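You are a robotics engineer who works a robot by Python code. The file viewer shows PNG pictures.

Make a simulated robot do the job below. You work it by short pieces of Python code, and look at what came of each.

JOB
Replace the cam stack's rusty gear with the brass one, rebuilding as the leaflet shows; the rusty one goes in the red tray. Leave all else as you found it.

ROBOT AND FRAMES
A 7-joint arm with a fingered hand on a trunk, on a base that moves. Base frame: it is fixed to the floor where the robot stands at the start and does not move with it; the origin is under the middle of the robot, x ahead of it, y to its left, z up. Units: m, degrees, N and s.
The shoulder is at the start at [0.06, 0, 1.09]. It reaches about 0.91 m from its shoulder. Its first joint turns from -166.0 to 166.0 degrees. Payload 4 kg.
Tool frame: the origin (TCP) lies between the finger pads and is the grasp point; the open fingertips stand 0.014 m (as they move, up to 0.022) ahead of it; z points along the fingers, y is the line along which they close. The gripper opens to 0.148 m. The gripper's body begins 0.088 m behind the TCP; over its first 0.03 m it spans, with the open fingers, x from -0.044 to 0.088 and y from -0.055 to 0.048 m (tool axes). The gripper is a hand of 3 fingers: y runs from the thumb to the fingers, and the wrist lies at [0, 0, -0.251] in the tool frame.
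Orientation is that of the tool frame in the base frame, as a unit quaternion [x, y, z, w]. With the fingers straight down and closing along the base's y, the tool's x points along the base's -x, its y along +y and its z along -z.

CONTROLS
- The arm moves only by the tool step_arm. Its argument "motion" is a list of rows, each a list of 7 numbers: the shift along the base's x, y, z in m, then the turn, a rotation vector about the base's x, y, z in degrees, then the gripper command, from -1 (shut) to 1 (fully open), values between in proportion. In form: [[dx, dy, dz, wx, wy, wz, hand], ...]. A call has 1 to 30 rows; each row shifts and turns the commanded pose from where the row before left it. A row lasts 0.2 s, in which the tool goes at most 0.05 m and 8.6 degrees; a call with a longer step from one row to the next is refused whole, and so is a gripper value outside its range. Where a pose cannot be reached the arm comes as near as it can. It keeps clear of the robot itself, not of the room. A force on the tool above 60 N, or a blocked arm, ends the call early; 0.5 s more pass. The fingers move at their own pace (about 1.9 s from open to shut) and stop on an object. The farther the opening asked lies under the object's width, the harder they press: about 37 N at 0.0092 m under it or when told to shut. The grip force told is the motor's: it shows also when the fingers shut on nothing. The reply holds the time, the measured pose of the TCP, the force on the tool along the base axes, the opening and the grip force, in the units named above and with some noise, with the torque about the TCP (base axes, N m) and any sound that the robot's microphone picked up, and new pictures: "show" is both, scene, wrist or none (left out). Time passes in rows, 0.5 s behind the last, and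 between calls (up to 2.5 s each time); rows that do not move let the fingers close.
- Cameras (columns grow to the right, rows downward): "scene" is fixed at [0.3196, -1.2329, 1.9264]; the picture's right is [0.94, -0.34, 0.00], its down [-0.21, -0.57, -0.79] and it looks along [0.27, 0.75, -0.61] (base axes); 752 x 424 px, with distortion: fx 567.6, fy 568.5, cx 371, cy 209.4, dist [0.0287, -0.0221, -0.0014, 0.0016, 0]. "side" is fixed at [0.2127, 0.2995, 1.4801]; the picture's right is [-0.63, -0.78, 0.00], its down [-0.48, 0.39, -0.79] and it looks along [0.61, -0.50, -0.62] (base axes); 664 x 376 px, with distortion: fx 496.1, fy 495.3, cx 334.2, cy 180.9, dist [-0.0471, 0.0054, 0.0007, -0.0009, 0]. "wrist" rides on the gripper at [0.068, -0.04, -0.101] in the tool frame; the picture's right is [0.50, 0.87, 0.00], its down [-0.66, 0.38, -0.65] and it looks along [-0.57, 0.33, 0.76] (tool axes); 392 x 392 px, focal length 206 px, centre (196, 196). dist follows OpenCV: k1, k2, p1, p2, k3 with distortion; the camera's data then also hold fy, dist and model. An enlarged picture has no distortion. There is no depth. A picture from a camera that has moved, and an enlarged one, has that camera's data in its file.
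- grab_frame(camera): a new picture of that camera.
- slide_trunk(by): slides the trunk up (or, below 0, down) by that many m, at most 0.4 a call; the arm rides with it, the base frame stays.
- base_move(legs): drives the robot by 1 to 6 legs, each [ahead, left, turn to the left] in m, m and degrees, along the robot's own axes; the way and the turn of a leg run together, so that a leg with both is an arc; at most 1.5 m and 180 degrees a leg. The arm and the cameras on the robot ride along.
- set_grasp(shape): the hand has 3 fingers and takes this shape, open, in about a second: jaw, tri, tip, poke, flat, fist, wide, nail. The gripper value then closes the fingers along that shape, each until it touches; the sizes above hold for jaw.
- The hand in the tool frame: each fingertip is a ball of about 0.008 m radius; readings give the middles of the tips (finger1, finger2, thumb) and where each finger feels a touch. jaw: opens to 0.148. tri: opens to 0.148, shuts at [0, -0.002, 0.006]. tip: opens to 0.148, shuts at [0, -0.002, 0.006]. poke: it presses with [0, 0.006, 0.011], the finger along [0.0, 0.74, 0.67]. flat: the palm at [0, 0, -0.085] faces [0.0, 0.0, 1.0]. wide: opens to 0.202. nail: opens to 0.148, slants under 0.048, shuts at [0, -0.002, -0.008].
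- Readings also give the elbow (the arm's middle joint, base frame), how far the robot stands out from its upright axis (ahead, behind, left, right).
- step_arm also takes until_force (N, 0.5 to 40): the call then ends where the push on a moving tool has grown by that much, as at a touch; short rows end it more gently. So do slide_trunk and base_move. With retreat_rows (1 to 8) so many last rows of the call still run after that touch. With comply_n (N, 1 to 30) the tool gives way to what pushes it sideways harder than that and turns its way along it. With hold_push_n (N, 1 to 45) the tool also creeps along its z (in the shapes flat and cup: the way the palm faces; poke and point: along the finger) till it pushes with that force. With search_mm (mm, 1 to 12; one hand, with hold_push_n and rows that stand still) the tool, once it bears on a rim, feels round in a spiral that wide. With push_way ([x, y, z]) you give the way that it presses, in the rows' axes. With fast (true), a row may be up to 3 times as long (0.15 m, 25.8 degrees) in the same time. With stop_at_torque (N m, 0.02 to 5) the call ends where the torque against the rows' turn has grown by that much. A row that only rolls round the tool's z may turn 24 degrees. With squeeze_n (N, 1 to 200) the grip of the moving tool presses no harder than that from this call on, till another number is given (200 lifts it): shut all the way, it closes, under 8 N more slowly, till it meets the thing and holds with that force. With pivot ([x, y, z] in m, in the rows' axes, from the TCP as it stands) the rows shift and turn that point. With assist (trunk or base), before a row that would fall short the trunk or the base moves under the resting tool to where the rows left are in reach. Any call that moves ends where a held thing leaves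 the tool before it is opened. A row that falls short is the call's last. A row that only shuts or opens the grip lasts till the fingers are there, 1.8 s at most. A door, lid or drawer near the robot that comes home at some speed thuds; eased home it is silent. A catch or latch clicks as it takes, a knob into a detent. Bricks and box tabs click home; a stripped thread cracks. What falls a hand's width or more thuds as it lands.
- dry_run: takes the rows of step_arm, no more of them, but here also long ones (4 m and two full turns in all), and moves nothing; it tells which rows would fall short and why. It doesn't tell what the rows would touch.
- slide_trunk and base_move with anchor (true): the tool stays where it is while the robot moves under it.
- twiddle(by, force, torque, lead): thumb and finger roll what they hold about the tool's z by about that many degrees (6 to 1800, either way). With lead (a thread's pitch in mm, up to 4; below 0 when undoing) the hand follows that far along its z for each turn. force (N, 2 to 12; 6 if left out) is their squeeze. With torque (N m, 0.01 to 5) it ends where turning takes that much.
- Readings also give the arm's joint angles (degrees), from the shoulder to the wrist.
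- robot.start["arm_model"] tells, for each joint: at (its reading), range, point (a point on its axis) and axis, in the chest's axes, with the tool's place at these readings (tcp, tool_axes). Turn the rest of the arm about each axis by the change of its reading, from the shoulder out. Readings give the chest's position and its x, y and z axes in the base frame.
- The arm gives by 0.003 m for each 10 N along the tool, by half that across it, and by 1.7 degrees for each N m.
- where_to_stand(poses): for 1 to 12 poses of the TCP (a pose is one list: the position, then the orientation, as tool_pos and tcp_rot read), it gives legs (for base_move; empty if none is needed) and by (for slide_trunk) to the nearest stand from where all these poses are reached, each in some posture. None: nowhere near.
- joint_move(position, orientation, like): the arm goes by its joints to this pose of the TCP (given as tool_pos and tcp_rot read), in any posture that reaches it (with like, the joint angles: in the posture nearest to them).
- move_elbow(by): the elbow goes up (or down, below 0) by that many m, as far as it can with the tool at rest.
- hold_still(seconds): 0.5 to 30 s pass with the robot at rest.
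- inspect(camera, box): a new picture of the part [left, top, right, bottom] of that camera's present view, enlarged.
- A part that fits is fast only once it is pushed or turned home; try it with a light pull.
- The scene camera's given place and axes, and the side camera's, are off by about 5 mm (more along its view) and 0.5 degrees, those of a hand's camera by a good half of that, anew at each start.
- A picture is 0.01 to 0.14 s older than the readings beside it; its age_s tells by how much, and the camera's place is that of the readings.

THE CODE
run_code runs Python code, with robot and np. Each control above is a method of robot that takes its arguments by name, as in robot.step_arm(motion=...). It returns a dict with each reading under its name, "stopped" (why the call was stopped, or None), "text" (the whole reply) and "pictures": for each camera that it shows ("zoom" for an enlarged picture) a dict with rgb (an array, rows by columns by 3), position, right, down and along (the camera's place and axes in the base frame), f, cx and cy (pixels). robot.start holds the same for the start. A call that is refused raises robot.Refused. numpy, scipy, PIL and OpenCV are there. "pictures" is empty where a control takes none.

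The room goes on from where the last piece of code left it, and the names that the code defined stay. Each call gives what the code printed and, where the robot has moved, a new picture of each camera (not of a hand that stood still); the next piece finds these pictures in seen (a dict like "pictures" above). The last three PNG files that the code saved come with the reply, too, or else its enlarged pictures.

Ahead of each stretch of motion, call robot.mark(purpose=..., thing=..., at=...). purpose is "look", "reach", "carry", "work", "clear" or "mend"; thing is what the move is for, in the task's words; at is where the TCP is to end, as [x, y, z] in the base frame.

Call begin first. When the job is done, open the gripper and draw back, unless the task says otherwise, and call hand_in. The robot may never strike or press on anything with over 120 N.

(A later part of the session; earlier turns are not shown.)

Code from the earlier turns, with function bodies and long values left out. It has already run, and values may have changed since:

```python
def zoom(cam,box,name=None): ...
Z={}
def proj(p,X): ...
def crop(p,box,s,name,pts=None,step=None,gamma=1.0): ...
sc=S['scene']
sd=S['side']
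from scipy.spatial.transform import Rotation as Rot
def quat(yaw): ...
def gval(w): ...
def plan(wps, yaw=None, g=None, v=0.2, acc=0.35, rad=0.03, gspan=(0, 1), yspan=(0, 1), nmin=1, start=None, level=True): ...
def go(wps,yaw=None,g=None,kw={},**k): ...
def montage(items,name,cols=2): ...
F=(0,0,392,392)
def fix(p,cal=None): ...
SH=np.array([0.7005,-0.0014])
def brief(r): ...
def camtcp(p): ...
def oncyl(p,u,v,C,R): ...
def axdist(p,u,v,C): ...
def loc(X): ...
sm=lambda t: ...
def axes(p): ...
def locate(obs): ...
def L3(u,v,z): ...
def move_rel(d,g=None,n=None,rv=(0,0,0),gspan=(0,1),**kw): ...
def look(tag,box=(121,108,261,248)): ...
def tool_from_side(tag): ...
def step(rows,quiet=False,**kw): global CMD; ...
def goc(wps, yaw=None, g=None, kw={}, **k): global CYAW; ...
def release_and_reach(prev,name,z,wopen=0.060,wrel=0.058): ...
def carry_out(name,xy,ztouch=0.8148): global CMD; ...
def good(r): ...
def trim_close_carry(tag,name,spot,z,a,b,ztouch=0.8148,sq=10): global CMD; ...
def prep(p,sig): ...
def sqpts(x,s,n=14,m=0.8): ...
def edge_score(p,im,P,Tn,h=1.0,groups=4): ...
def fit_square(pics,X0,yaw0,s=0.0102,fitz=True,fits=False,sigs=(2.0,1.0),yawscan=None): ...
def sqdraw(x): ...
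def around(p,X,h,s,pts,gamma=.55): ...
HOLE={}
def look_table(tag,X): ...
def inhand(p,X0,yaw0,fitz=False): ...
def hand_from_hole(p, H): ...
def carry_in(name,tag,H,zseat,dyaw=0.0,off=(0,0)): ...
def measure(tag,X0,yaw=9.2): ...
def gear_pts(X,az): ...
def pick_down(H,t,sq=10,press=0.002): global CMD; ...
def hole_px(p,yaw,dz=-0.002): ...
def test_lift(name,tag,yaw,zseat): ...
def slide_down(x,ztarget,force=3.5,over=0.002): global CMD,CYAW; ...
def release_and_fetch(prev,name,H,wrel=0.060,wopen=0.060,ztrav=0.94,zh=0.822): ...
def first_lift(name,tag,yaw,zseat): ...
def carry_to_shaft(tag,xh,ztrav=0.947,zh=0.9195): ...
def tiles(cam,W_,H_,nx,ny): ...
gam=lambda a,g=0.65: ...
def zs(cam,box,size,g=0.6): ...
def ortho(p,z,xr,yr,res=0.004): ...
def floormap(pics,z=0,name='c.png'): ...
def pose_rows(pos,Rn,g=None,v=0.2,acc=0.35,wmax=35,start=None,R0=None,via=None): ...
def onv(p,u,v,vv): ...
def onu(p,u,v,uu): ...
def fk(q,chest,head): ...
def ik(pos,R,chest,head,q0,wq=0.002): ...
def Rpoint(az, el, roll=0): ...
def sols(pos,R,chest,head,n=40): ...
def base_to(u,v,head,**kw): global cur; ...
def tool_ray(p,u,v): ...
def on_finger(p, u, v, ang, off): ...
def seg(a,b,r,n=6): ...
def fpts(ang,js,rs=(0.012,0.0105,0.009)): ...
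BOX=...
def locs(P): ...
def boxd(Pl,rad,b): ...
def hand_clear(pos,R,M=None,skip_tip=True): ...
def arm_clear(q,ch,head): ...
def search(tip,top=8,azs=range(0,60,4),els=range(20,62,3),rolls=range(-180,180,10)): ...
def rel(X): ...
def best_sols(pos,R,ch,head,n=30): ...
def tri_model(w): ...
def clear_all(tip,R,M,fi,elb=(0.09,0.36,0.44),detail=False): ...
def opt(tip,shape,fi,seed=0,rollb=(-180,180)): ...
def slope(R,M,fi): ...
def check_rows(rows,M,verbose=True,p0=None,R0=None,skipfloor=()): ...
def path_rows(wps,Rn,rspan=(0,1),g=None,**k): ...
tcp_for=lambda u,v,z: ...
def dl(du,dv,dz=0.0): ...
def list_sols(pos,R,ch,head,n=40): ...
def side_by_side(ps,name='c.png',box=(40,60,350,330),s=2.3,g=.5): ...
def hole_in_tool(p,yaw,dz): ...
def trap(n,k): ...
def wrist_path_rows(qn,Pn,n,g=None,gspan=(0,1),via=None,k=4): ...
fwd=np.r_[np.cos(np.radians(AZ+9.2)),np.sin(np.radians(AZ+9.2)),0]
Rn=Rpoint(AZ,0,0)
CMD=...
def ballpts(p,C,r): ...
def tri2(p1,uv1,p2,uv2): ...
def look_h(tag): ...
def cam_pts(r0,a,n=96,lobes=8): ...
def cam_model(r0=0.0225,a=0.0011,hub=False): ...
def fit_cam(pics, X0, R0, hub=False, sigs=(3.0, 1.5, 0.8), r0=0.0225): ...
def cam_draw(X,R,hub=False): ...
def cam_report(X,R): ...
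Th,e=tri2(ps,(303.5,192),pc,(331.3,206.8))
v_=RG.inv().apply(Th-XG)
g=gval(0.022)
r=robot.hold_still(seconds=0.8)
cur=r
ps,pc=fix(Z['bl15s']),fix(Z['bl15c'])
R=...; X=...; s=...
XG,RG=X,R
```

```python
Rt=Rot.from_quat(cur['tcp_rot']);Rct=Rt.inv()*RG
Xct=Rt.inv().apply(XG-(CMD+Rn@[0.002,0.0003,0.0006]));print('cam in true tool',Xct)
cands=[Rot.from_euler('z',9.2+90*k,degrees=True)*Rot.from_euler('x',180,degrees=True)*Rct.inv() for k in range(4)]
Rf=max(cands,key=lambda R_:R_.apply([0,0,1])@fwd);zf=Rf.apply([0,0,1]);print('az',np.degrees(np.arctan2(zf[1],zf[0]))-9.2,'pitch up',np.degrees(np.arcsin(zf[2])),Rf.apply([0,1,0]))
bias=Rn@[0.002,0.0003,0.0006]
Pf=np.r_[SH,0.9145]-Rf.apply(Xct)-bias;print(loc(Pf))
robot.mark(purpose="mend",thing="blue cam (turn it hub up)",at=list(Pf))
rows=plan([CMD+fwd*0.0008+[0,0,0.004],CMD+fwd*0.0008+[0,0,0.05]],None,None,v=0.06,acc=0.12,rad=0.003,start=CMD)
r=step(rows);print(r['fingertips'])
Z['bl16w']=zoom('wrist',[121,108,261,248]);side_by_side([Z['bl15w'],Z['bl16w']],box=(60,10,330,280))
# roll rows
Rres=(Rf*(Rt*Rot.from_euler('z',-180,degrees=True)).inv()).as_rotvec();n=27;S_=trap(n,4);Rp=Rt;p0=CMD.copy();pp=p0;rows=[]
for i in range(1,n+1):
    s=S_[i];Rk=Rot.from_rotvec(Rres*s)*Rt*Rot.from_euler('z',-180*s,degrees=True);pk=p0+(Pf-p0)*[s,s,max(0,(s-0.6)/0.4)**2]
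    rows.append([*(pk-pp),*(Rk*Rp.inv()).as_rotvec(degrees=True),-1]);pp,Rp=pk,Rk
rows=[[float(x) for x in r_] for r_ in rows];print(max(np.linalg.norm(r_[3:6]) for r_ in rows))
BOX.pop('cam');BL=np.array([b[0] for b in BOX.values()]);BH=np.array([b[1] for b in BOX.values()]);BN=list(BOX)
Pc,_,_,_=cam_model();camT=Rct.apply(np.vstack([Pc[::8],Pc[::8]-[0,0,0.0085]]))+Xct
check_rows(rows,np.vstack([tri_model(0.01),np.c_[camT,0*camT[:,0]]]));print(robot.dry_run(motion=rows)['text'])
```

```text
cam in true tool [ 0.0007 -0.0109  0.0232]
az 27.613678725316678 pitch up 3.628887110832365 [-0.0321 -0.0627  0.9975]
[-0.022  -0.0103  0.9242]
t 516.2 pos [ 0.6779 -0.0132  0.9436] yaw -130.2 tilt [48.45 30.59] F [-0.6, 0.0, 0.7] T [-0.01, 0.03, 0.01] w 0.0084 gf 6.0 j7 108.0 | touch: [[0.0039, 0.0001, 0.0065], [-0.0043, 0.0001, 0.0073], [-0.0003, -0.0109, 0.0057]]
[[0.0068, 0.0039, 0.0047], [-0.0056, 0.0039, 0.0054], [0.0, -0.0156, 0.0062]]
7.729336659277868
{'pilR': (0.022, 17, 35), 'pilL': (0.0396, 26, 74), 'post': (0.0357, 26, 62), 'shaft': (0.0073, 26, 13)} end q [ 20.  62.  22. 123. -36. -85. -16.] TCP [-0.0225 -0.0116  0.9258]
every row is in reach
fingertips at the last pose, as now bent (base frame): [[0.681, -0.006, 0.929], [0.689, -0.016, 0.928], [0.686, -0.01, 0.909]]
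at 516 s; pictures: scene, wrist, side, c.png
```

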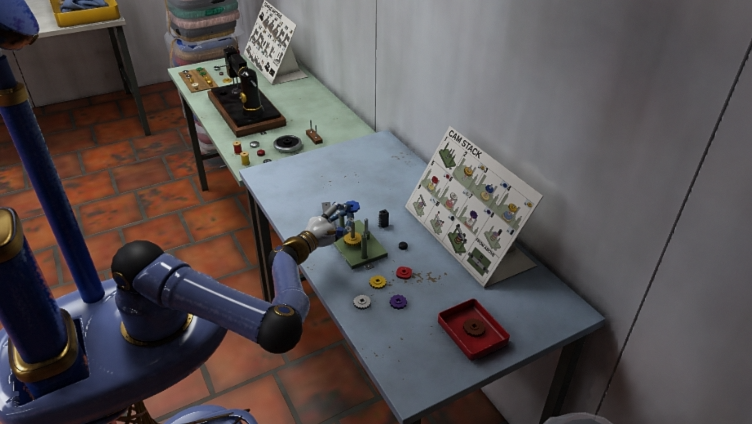

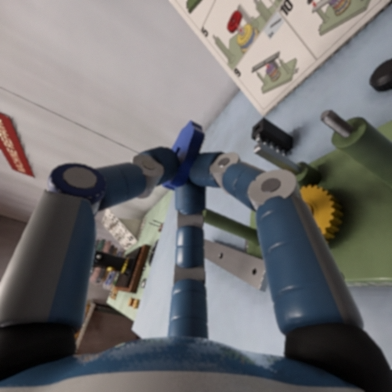

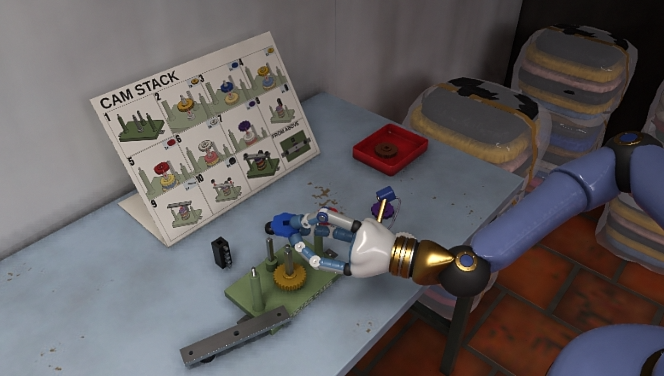

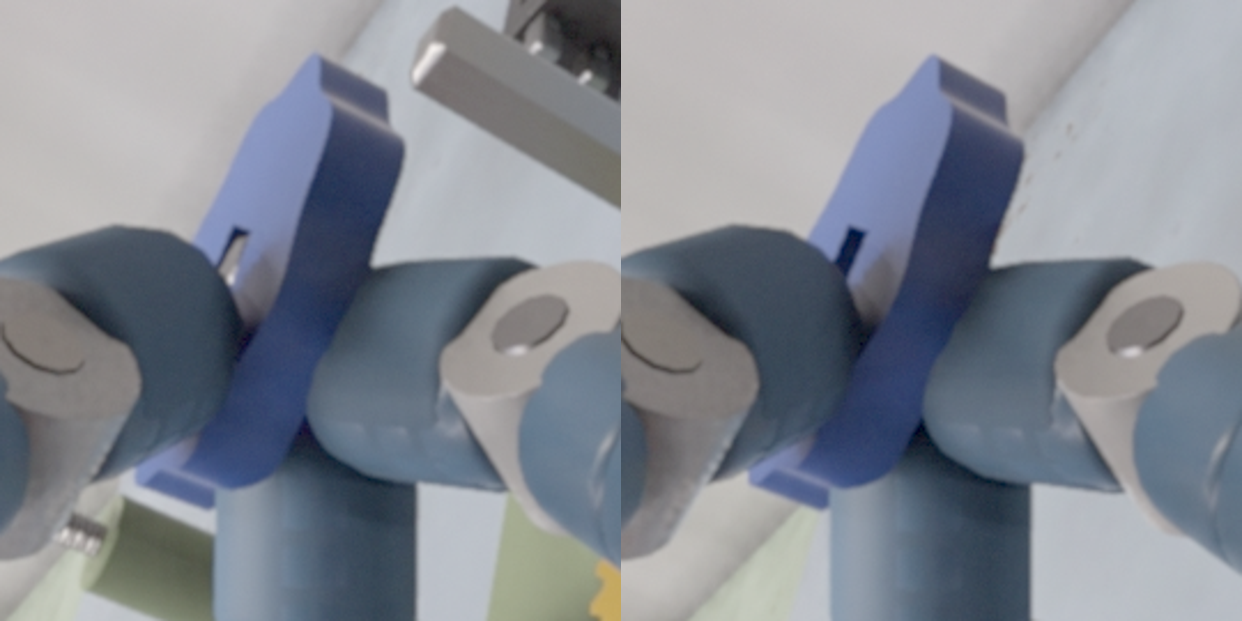

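```python
r=step(rows);print(r['fingertips'],r['joint angles'])
def look_h2(tag):
    Z[tag+'s']=zoom('side',[240,200,350,262]);Z[tag+'c']=zoom('scene',[305,185,400,239]);Z[tag+'w']=zoom('wrist',[121,108,261,248])
look_h2('bl17');ps,pc=fix(Z['bl17s']),fix(Z['bl17c'])
R0=Rot.from_euler('z',9.2,degrees=True)
X,R,s=max((fit_cam([ps,pc],np.r_[SH,0.923]+d_,R0,hub=True) for d_ in ([0,0,0],[.002,0,0],[-.002,0,0],[0,.002,0],[0,-.002,0])),key=lambda a:a[2]);cam_report(X,R);print(s)
montage([around(ps,X,120,3,cam_draw(X,R,True)),around(pc,X,90,4,cam_draw(X,R,True))],'a.png');XG,RG=X,R
side_by_side([Z['bl16w'],Z['bl17w']],box=(60,10,330,280))
```

```text
t 521.9 pos [ 0.6812 -0.0147  0.9243] yaw 155.8 tilt [45.67 34.4 ] F [-0.5, 0.5, -0.1] T [0.04, 0.04, 0.0] w 0.0079 gf 6.1 j7 -14.8 | touch: [[0.0062, -0.0008, 0.0055], [-0.0043, -0.0017, 0.0072], [-0.0005, -0.0103, 0.0056]]
[[0.0073, 0.0044, 0.0053], [-0.0056, 0.0039, 0.0054], [0.0, -0.0156, 0.0062]] [18.8, 62.5, 21.1, 122.1, -36.0, -84.9, -14.8]
centre [0.0003 0.0003 0.9213] normal (u,v) deg [ 1.3 -1.5] yaw 8.2
19.9486141204834
at 522 s; pictures: scene, wrist, side, a.png, c.png
```

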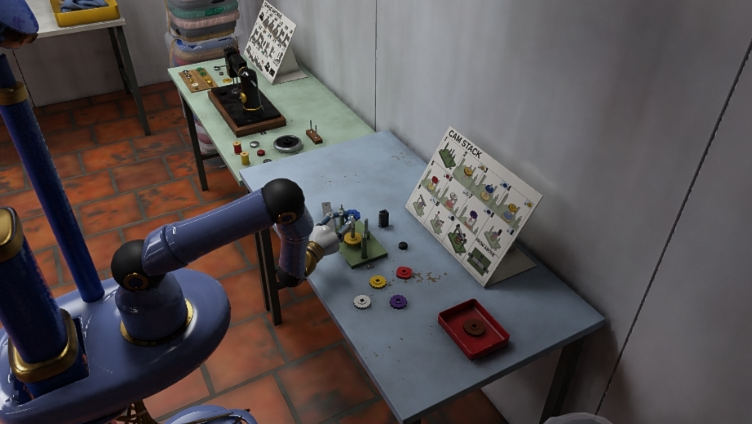

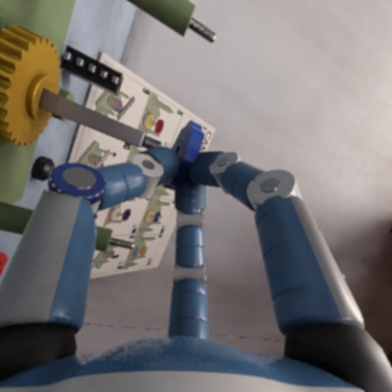

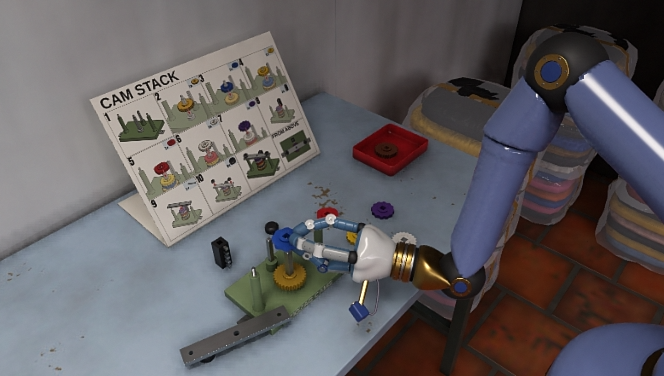

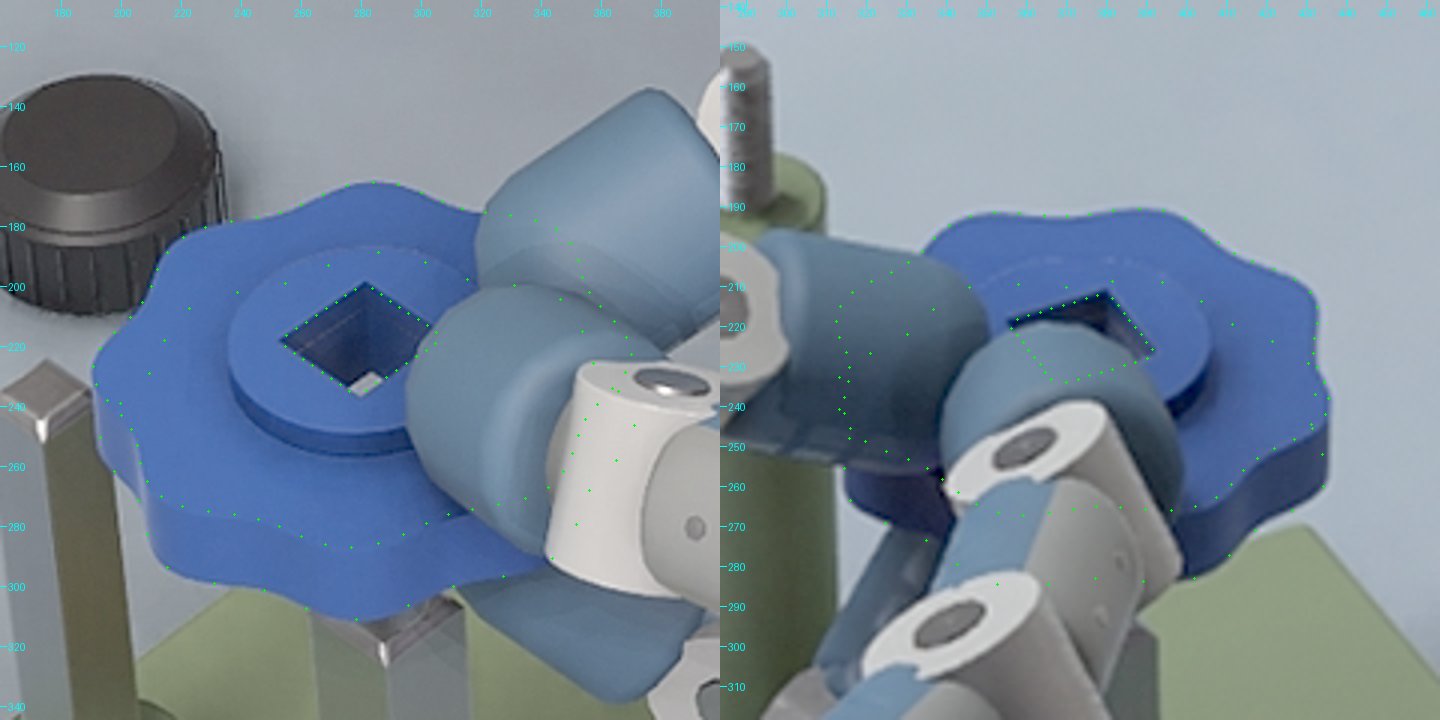

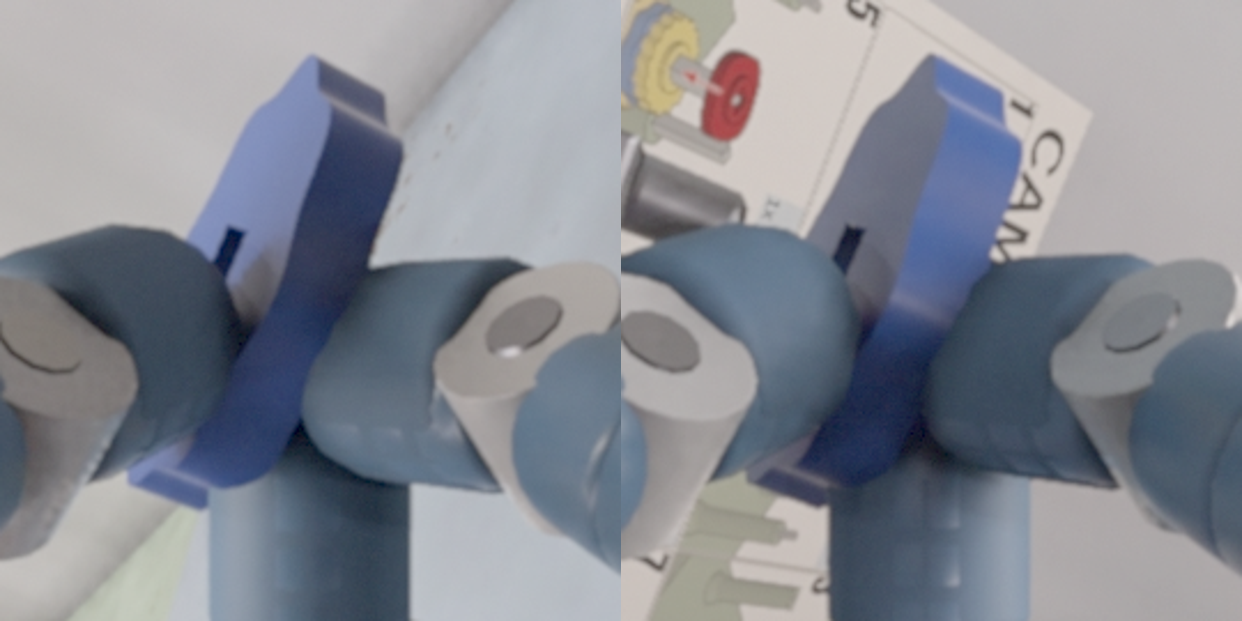

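```python
dR=(R0*RG.inv());rv=dR.as_rotvec(degrees=True);print(rv)
Pt=CMD+bias;shift=(np.r_[SH,XG[2]]+dR.apply(Pt-XG))-Pt;print(shift)
robot.mark(purpose="carry",thing="blue cam",at=[CMD[0],CMD[1],0.892])
rows=[[*(shift*f+[0,0,-0.002]),*(rv*f),-1] for f in (0.5,0.5)]+[[0,0,-0.003,0,0,0,-1]]*10
r=step(rows,until_force=3);print(r['fingertips'],CMD)
look_h('bl18');ps,pc=fix(Z['bl18s']),fix(Z['bl18c'])
X,R,s=max((fit_cam([ps,pc],np.r_[SH,r['tool_pos'][2]-0.003]+d_,R0,hub=True) for d_ in ([0,0,0],[0,0,.002],[0,0,-.002])),key=lambda a:a[2]);cam_report(X,R);print(s)
montage([around(ps,X,120,3,cam_draw(X,R,True)),around(pc,X,90,4,cam_draw(X,R,True))],'a.png');XG,RG=X,R
```

```text
[-1.2786 -1.5026  1.012 ]
[-0.     -0.0006 -0.0001]
t 524.6 pos [ 0.6833 -0.0151  0.8883] yaw 126.8 tilt [45.14 35.08] F [-0.2, -0.4, -0.6] T [0.0, 0.02, -0.05] w 0.0079 gf 6.2 j7 -16.7 | touch: [[0.0056, -0.0005, 0.0063], [-0.0049, -0.0009, 0.0061], [0.0002, -0.0102, 0.0065]]
[[0.0073, 0.0044, 0.0053], [-0.0056, 0.0039, 0.0054], [0.0, -0.0156, 0.0062]] [ 0.6804 -0.0158  0.89  ]
centre [0.0005 0.0008 0.8867] normal (u,v) deg [0.3 0.3] yaw 8.9
18.313434600830078
at 525 s; pictures: scene, wrist, side, b.png, c.png, a.png
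```

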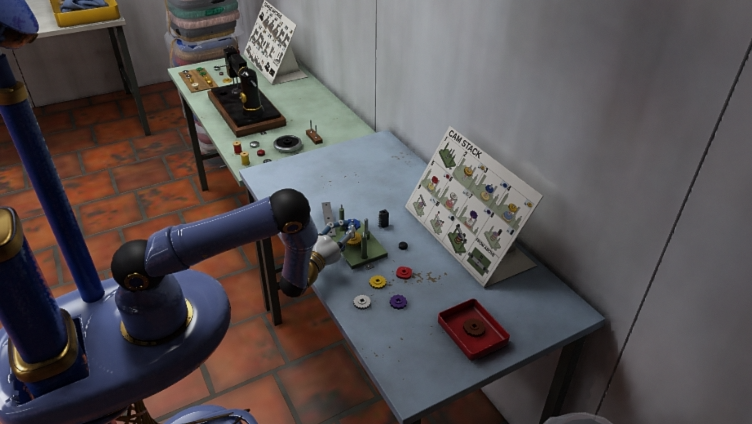

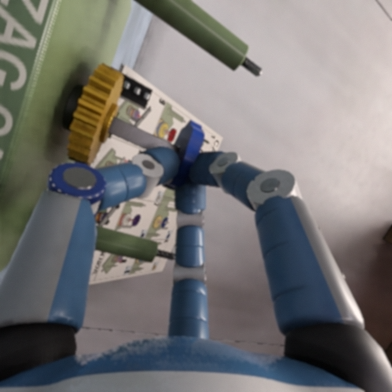

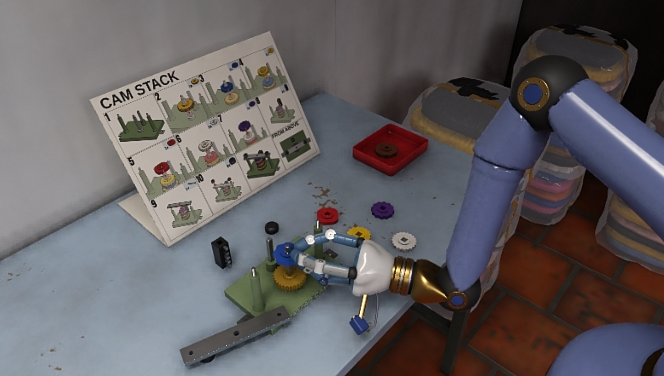

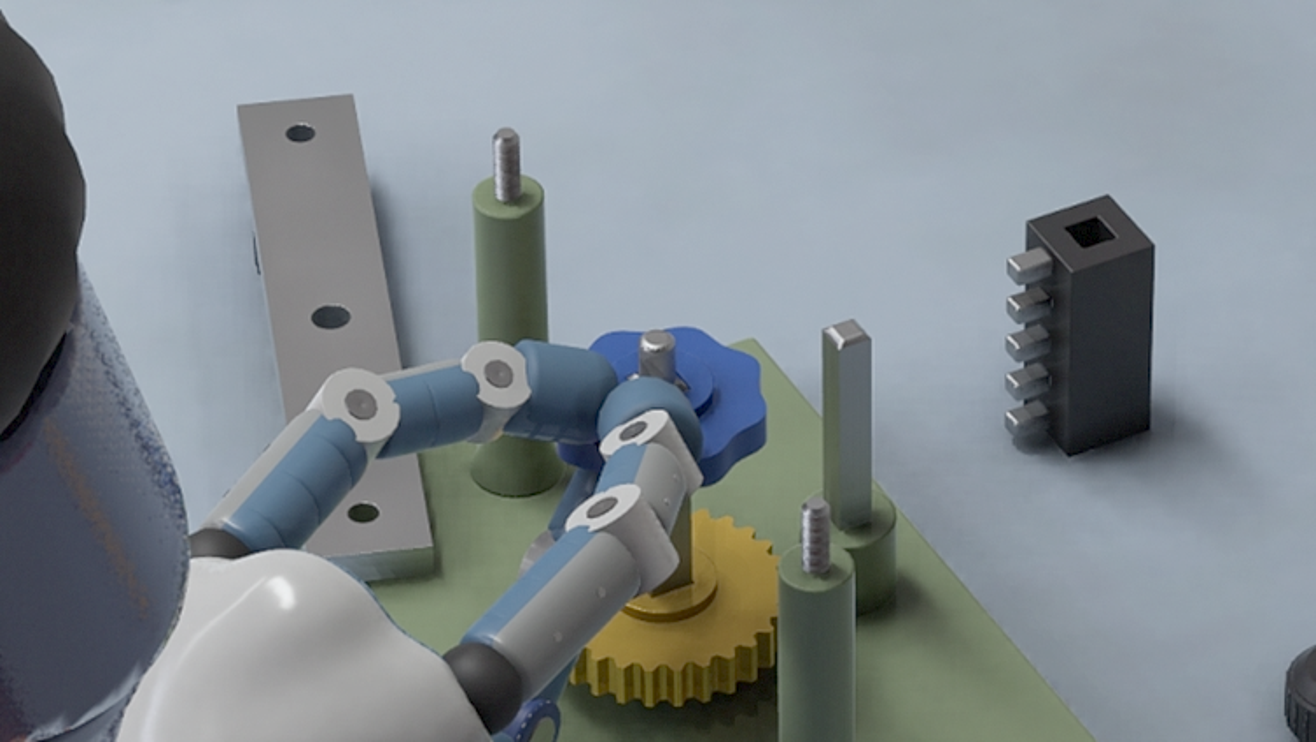

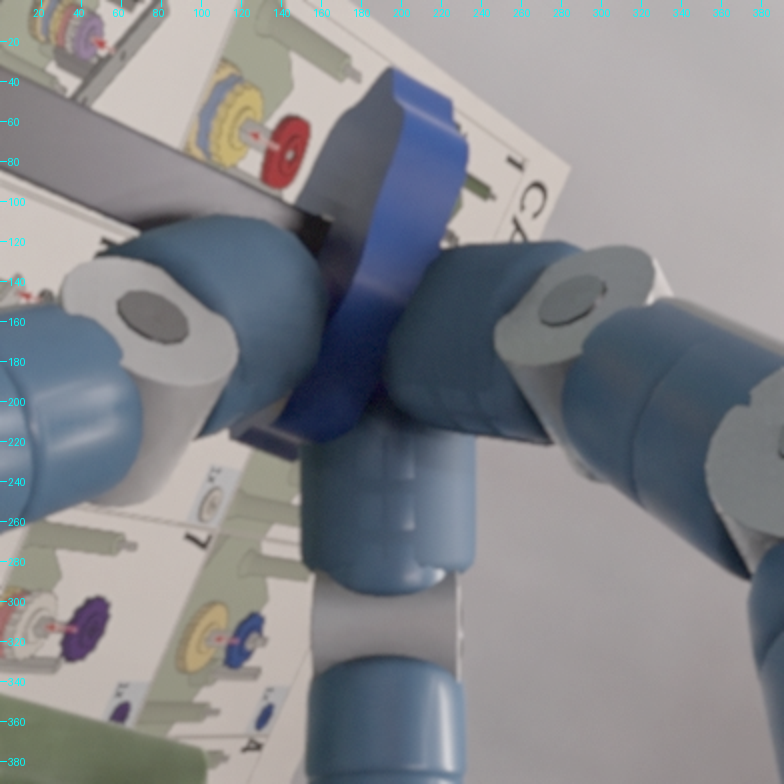

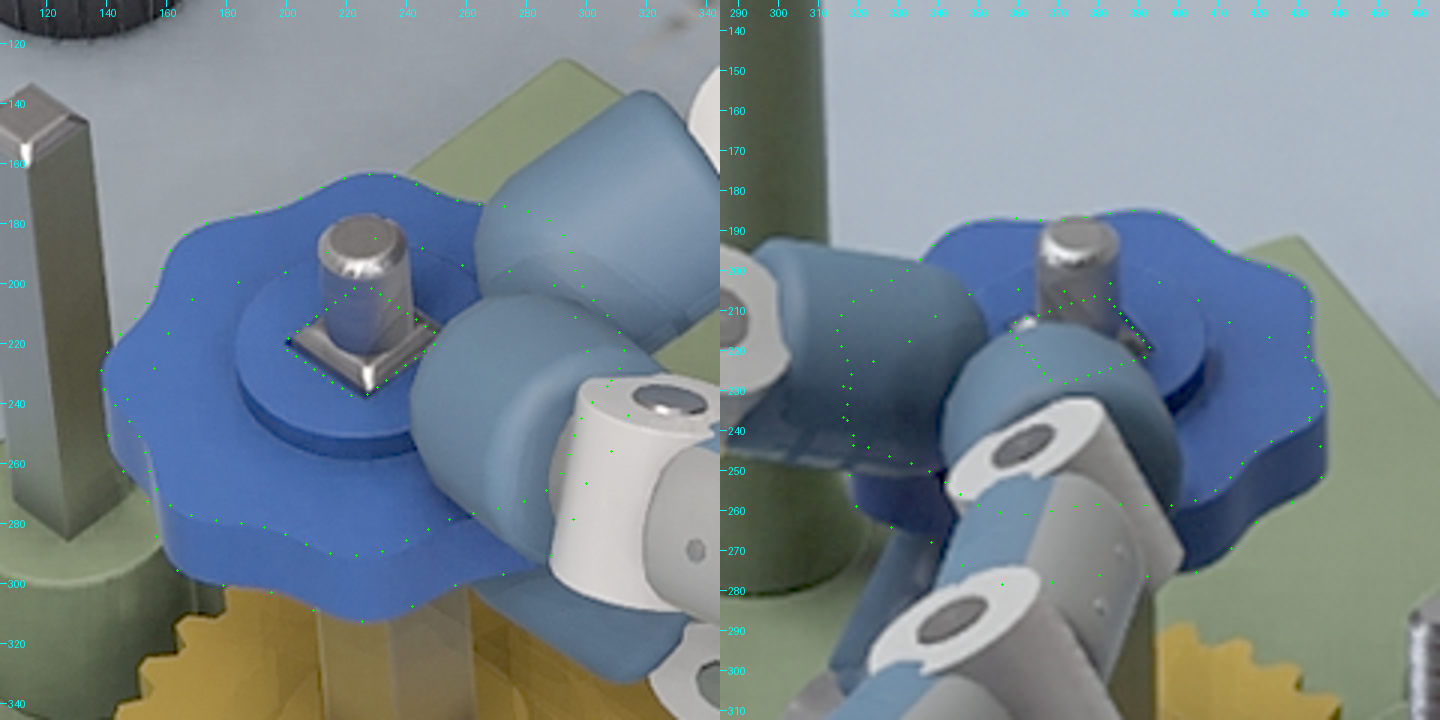

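```python
g=gval(0.022);zf=Rot.from_quat(cur['tcp_rot']).apply([0,0,1]);hz=np.r_[zf[:2]/np.linalg.norm(zf[:2]),0]
robot.mark(purpose="clear",thing="blue cam",at=list(CMD-hz*0.06+[0,0,0.02]))
step([[0,0,0,0,0,0,g]],quiet=True);brief(cur)
rows=plan([CMD-hz*0.028,CMD-hz*0.06+[0,0,0.025]],None,None,v=0.05,acc=0.12,rad=0.01,start=CMD)
check_rows(rows,tri_model(0.026))
r=step(rows);print(r['fingertips'])
Z['bl19s']=zoom('side',[235,230,345,292]);Z['bl19c']=zoom('scene',[305,205,400,259]);ps,pc=fix(Z['bl19s']),fix(Z['bl19c'])
X,R,s=max((fit_cam([ps,pc],np.r_[SH,z_],R0,hub=True) for z_ in (0.8445,0.847,0.86,0.88)),key=lambda a:a[2]);cam_report(X,R);print(s)
montage([around(ps,X,120,3,cam_draw(X,R,True)),around(pc,X,90,4,cam_draw(X,R,True))],'a.png')
```

```text
t 526.0 pos [ 0.6835 -0.0151  0.8886] yaw 126.8 tilt [45.14 35.08] F [0.11, 0.05, -0.14] T [0.02, 0.0, 0.0] w 0.0265 gf 0.0 j7 -16.7
{'top': (0.0206, 2, 57), 'pilR': (0.0095, 0, 36), 'shaft': (0.0007, 0, 13), 'plate': (0.0098, 0, 5), 'gear': (0.0065, 0, 8)} end q [ 22.  63.  16. 130. -43. -93. -19.] TCP [-0.0716 -0.0396  0.9136]
t 528.4 pos [ 0.6339 -0.0539  0.9149] yaw 126.8 tilt [45.14 35.08] F [-0.1, -0.3, -0.1] T [0.02, -0.03, 0.01] w 0.0237 gf 0.1 j7 -18.7
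[[0.016, 0.0091, 0.0067], [-0.0175, 0.0088, 0.0059], [0.0002, -0.0189, 0.0042]]
centre [0.     0.0003 0.8444] normal (u,v) deg [-0.6  0.3] yaw 9.3
20.250041961669922
at 528 s; pictures: scene, wrist, side, a.png
```

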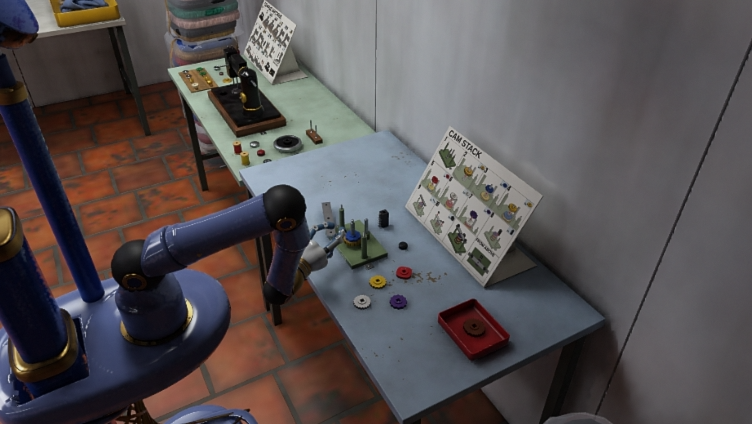

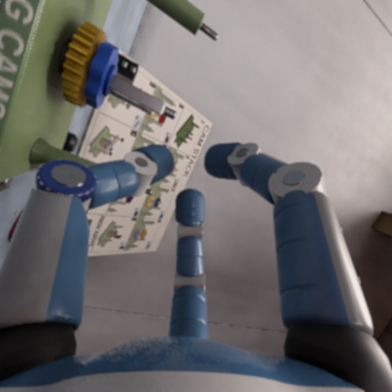

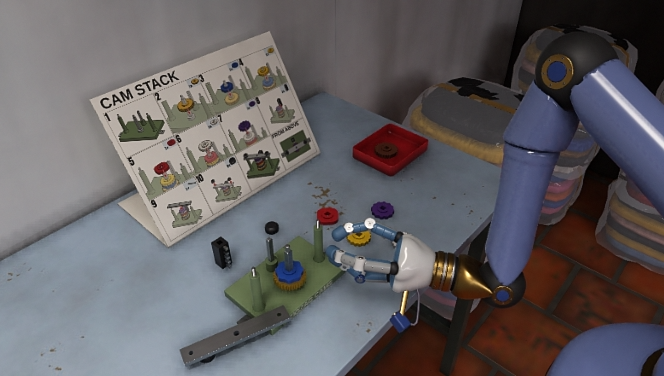

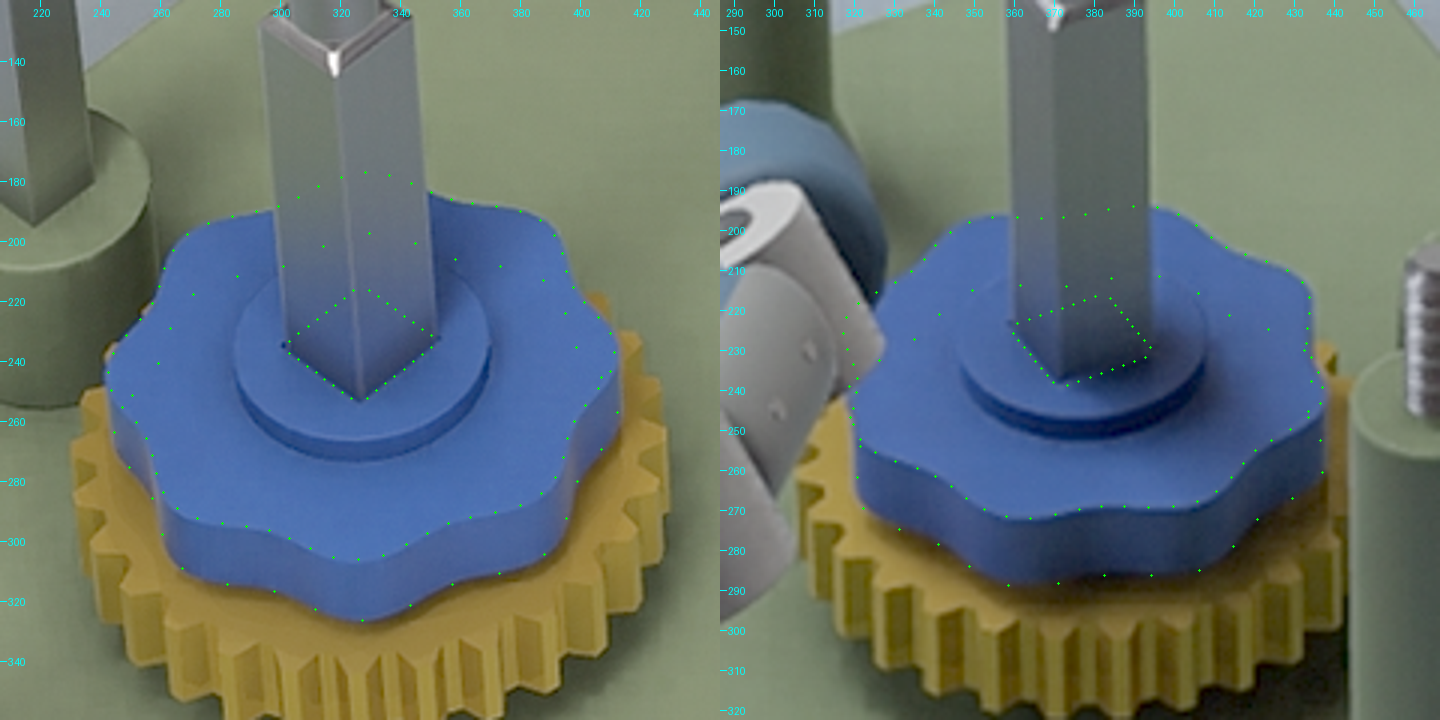

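```python
ch=cur['chest position'];hd=cur['robot x, y, heading'][2]
Yl=loc(HOLE['yellow'][:2]);Pn=L3(Yl[0]-0.16,Yl[1]-0.015,0.93);Rn=Rot.from_quat(quat(39.0)).as_matrix()
qn,e=ik(Pn,Rn,ch,hd,np.array([15,30,20,105,-15,50,-75.]));print(qn.round(0),e)
rows,qs=wrist_path_rows(qn,Pn,26,g=gval(0.08),gspan=(0.4,1),via=[0,0,0.04],k=4);mx=max(np.linalg.norm(r_[3:6]) for r_ in rows);print(mx)
check_rows(rows,tri_model(0.08));d=robot.dry_run(motion=rows);print(d['text'])
if mx<8.58 and 'every row is in reach' in d['text']:
    robot.mark(purpose="reach",thing="yellow cam",at=[*HOLE['yellow'][:2],0.801])
    r=step(rows);print(r['joint angles'])
    r=robot.set_grasp(shape='nail');cur=r;G=1.0
    r=base_to(-0.48,-0.122,9.2);print(loc(r['tool_pos']))
```

```text
[  30.   25.   29.  114.  -16.   45. -113.] 0.0009880213254588935
7.99119301887637
{} end q [  46.   30.   49.  114.  -30.   49. -100.] TCP [-0.1711 -0.1868  0.93  ]
every row is in reach
fingertips at the last pose, as now bent (base frame): [[0.543, -0.214, 0.924], [0.569, -0.193, 0.924], [0.573, -0.225, 0.925]]
t 534.3 pos [ 0.5613 -0.2106  0.9297] yaw 38.9 tilt [-0.18 -0.18] F [0.0, 0.2, -0.7] T [0.0, -0.01, 0.05] w 0.0794 gf 0.0 j7 -90.9
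[55.0, 37.7, 62.8, 113.7, -41.6, 55.2, -90.9]
t 537.1 pos [ 0.7172 -0.1677  0.9303] yaw 39.2 tilt [-0.11 -0.04] F [0.0, -1.2, -0.3] T [0.03, 0.01, 0.02] w 0.1477 gf 0.0 j7 -90.8
base [0.2466, -0.196, 9.2] [-0.4792 -0.1195] chest [-0.4786 -0.1202  1.088 ] [0.524, 0.325, 0.328, 0.308]
[-0.0101 -0.1668  0.9303]
at 537 s; pictures: scene, wrist, side
```

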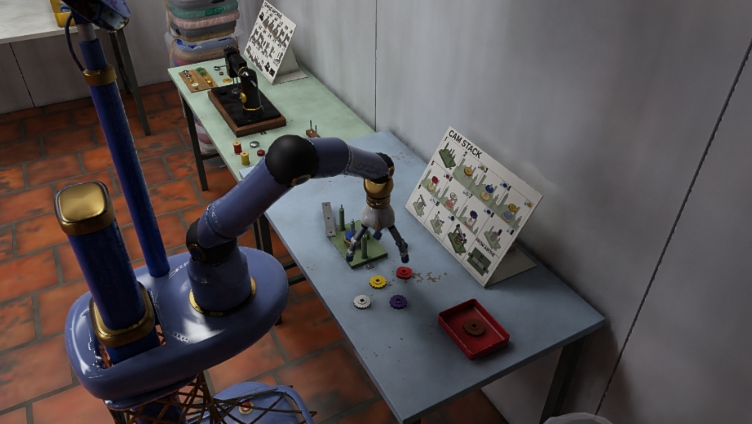

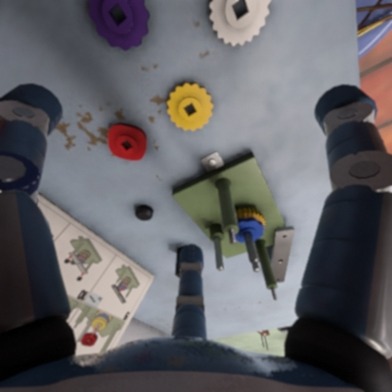

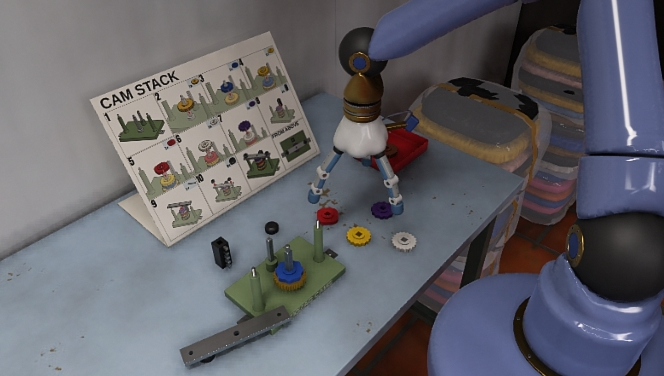

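```python
items=[]
for nme in ('yellow','red','white','purple'):
    H=HOLE[nme];u,v=proj(fix(sd),H[:3]);a=fix(zoom('side',[int(u)-55,int(v)-31,int(u)+55,int(v)+31]));u,v=proj(fix(sc),H[:3]);b=fix(zoom('scene',[int(u)-62,int(v)-35,int(u)+63,int(v)+35]))
    c=max((fit_square([a,b],H[:3]+d_,H[3],s=0.01035,sigs=(3.0,1.5,0.8)) for d_ in ([0,0,0],[.002,0,0],[-.002,0,0],[0,.002,0],[0,-.002,0])),key=lambda a:a[1])
    print(nme,H.round(4),c[0].round(4),round(c[1],2));HOLE[nme+'2']=c[0];items+=[around(a,c[0][:3],90,2,sqdraw(c[0])),around(b,c[0][:3],60,3,sqdraw(c[0]))]
montage(items,'a.png',cols=4)
H=HOLE['yellow2']
r=go([[H[0],H[1]+0.0005,0.818]],39.2+H[3]-9.2,gval(0.052),v=0.12,acc=0.12,gspan=(0,0.55));CMD=np.array([H[0],H[1]+0.0005,0.818]);CYAW=39.2+H[3]-9.2
r=robot.hold_still(seconds=0.5);cur=r;brief(r);print(r['fingertips'])
Z['ye1w']=zoom('wrist',[121,108,261,248]);crop(Z['ye1w'],F,2,'c.png',gamma=.7)
t,x,pf=hand_from_hole(Z['ye1w'],H);print(t,H[:3]-t,x)
```

```text
yellow [ 0.717  -0.1727  0.811   9.3283  0.0104] [ 0.717  -0.1728  0.8111  9.0385  0.0104] 5.09
red [ 0.7997 -0.1613  0.8109 10.2343  0.0104] [ 0.8003 -0.1621  0.8109 10.1483  0.0104] 4.17
white [ 0.6516 -0.2297  0.8113  9.4811  0.0104] [ 0.6515 -0.2297  0.8114  9.5123  0.0104] 5.11
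purple [ 0.7435 -0.261   0.8114  9.9505  0.0103] [ 0.7434 -0.261   0.8115 10.0311  0.0104] 3.63
t 539.8 pos [ 0.7156 -0.1711  0.8167] yaw 39.2 tilt [-0.11 -0.04] F [0.1, -1.0, 0.5] T [0.01, 0.03, -0.01] w 0.0521 gf 0.1 j7 -81.6
t 540.3 pos [ 0.7158 -0.1709  0.817 ] yaw 39.2 tilt [-0.11 -0.04] F [0.06, 0.24, 0.49] T [-0.02, -0.01, 0.01] w 0.0521 gf 0.1 j7 -81.6
[[0.0286, 0.0165, -0.0047], [-0.0293, 0.0167, -0.0039], [0.0003, -0.0335, -0.0046]]
[ 0.7155 -0.173   0.8172] [ 0.0015  0.0003 -0.006 ] [ 0.7197 -0.171   0.8111  9.3452  0.0103]
at 540 s; pictures: scene, wrist, side, a.png, c.png
```

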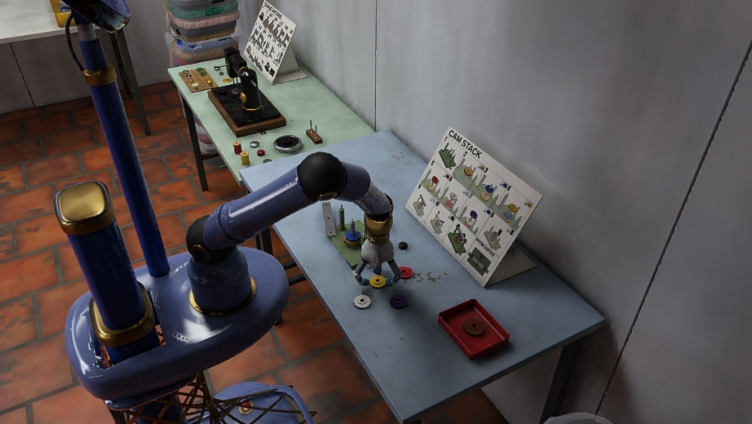

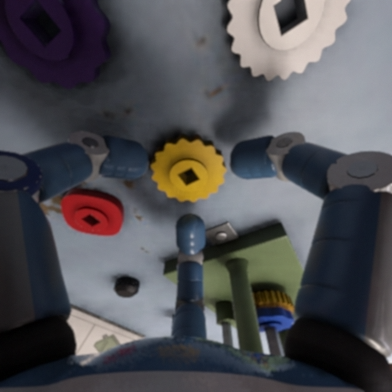

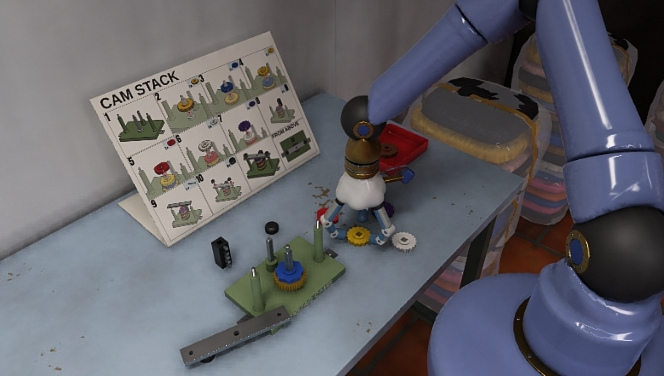

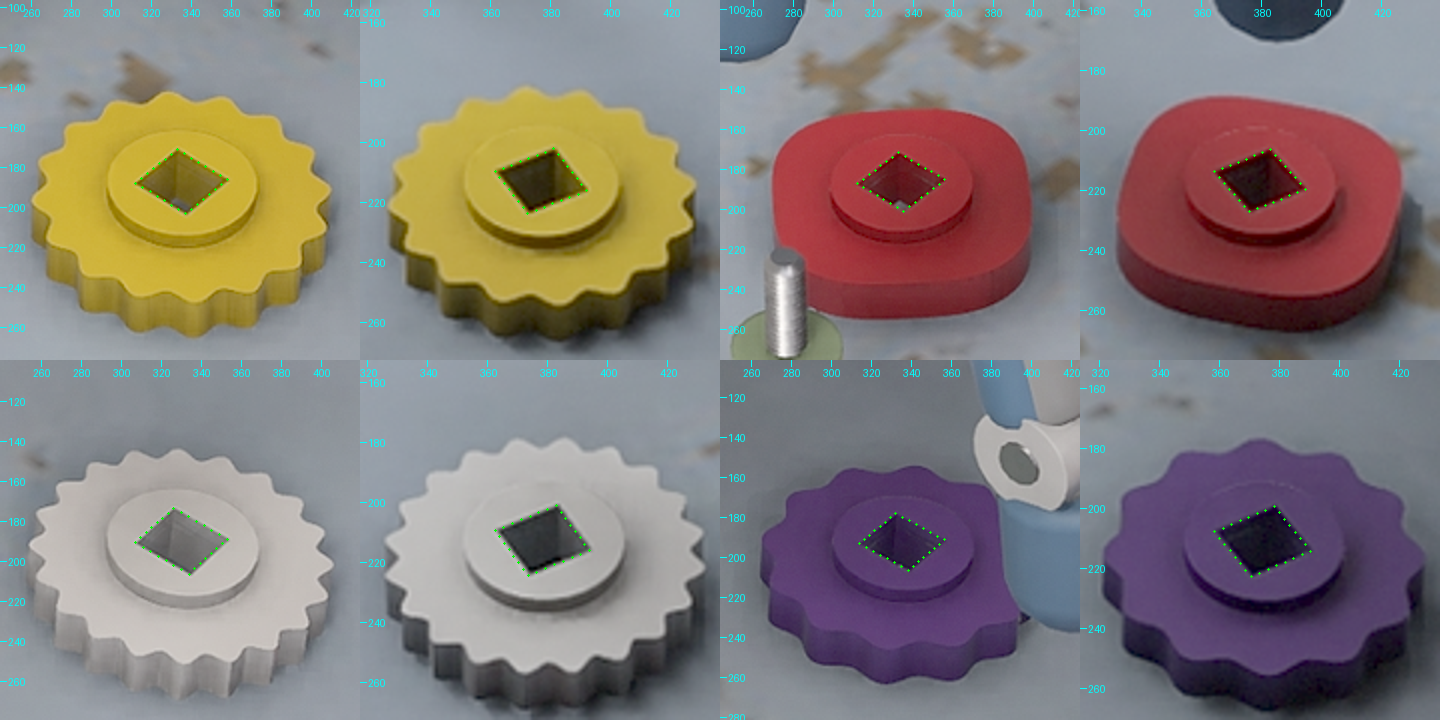

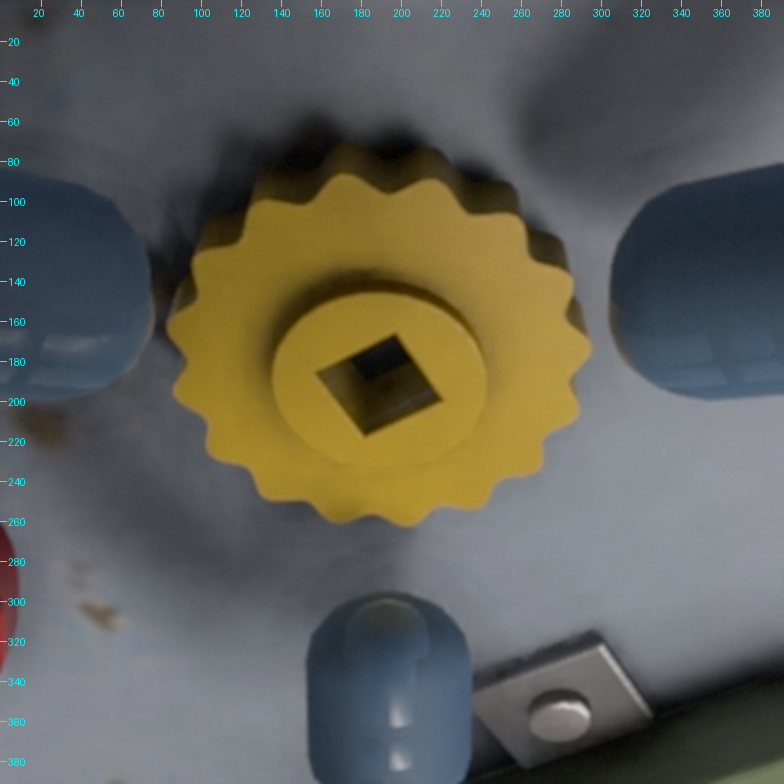

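```python
def nail_down(H,t,w=0.0488):
    global CMD
    g=gval(w);d=H[:2]-t[:2]
    r=step([[*(d*0.6),-0.001,0,0,0,g],[*(d*0.4),-0.002,0,0,0,g],[0,0,-0.003,0,0,0,g],[0,0,-0.003,0,0,0,g],[0,0,-0.003,0,0,0,g]]+[[0,0,-0.002,0,0,0,g]]*5+[[0,0,-0.001,0,0,0,g]],until_force=3,retreat_rows=1);print(r['fingertips'])
    return r
r=nail_down(H,t)
Z['ye2w']=zoom('wrist',[106,110,286,290]);crop(Z['ye2w'],F,2,'c.png',gamma=.7);print(hole_px(Z['ye2w'],H[3],dz=0.01))
```

```text
t 543.1 pos [ 0.7186 -0.1713  0.8004] yaw 39.2 tilt [0. 0.] F [-0.5, -1.0, 4.6] T [0.04, -0.01, 0.02] w 0.0491 gf 0.1 j7 -79.8 | touch: [[0.0248, 0.0138, -0.0003], [-0.024, 0.0143, 0.0], [-0.001, -0.028, 0.0012]] | a touch in row 10; it went on from row 11: 
[[0.0288, 0.016, -0.0077], [-0.027, 0.0155, -0.0071], [0.0002, -0.0318, -0.0074]]
[184.4 181.    9. ]
at 543 s; pictures: scene, wrist, side, c.png
```

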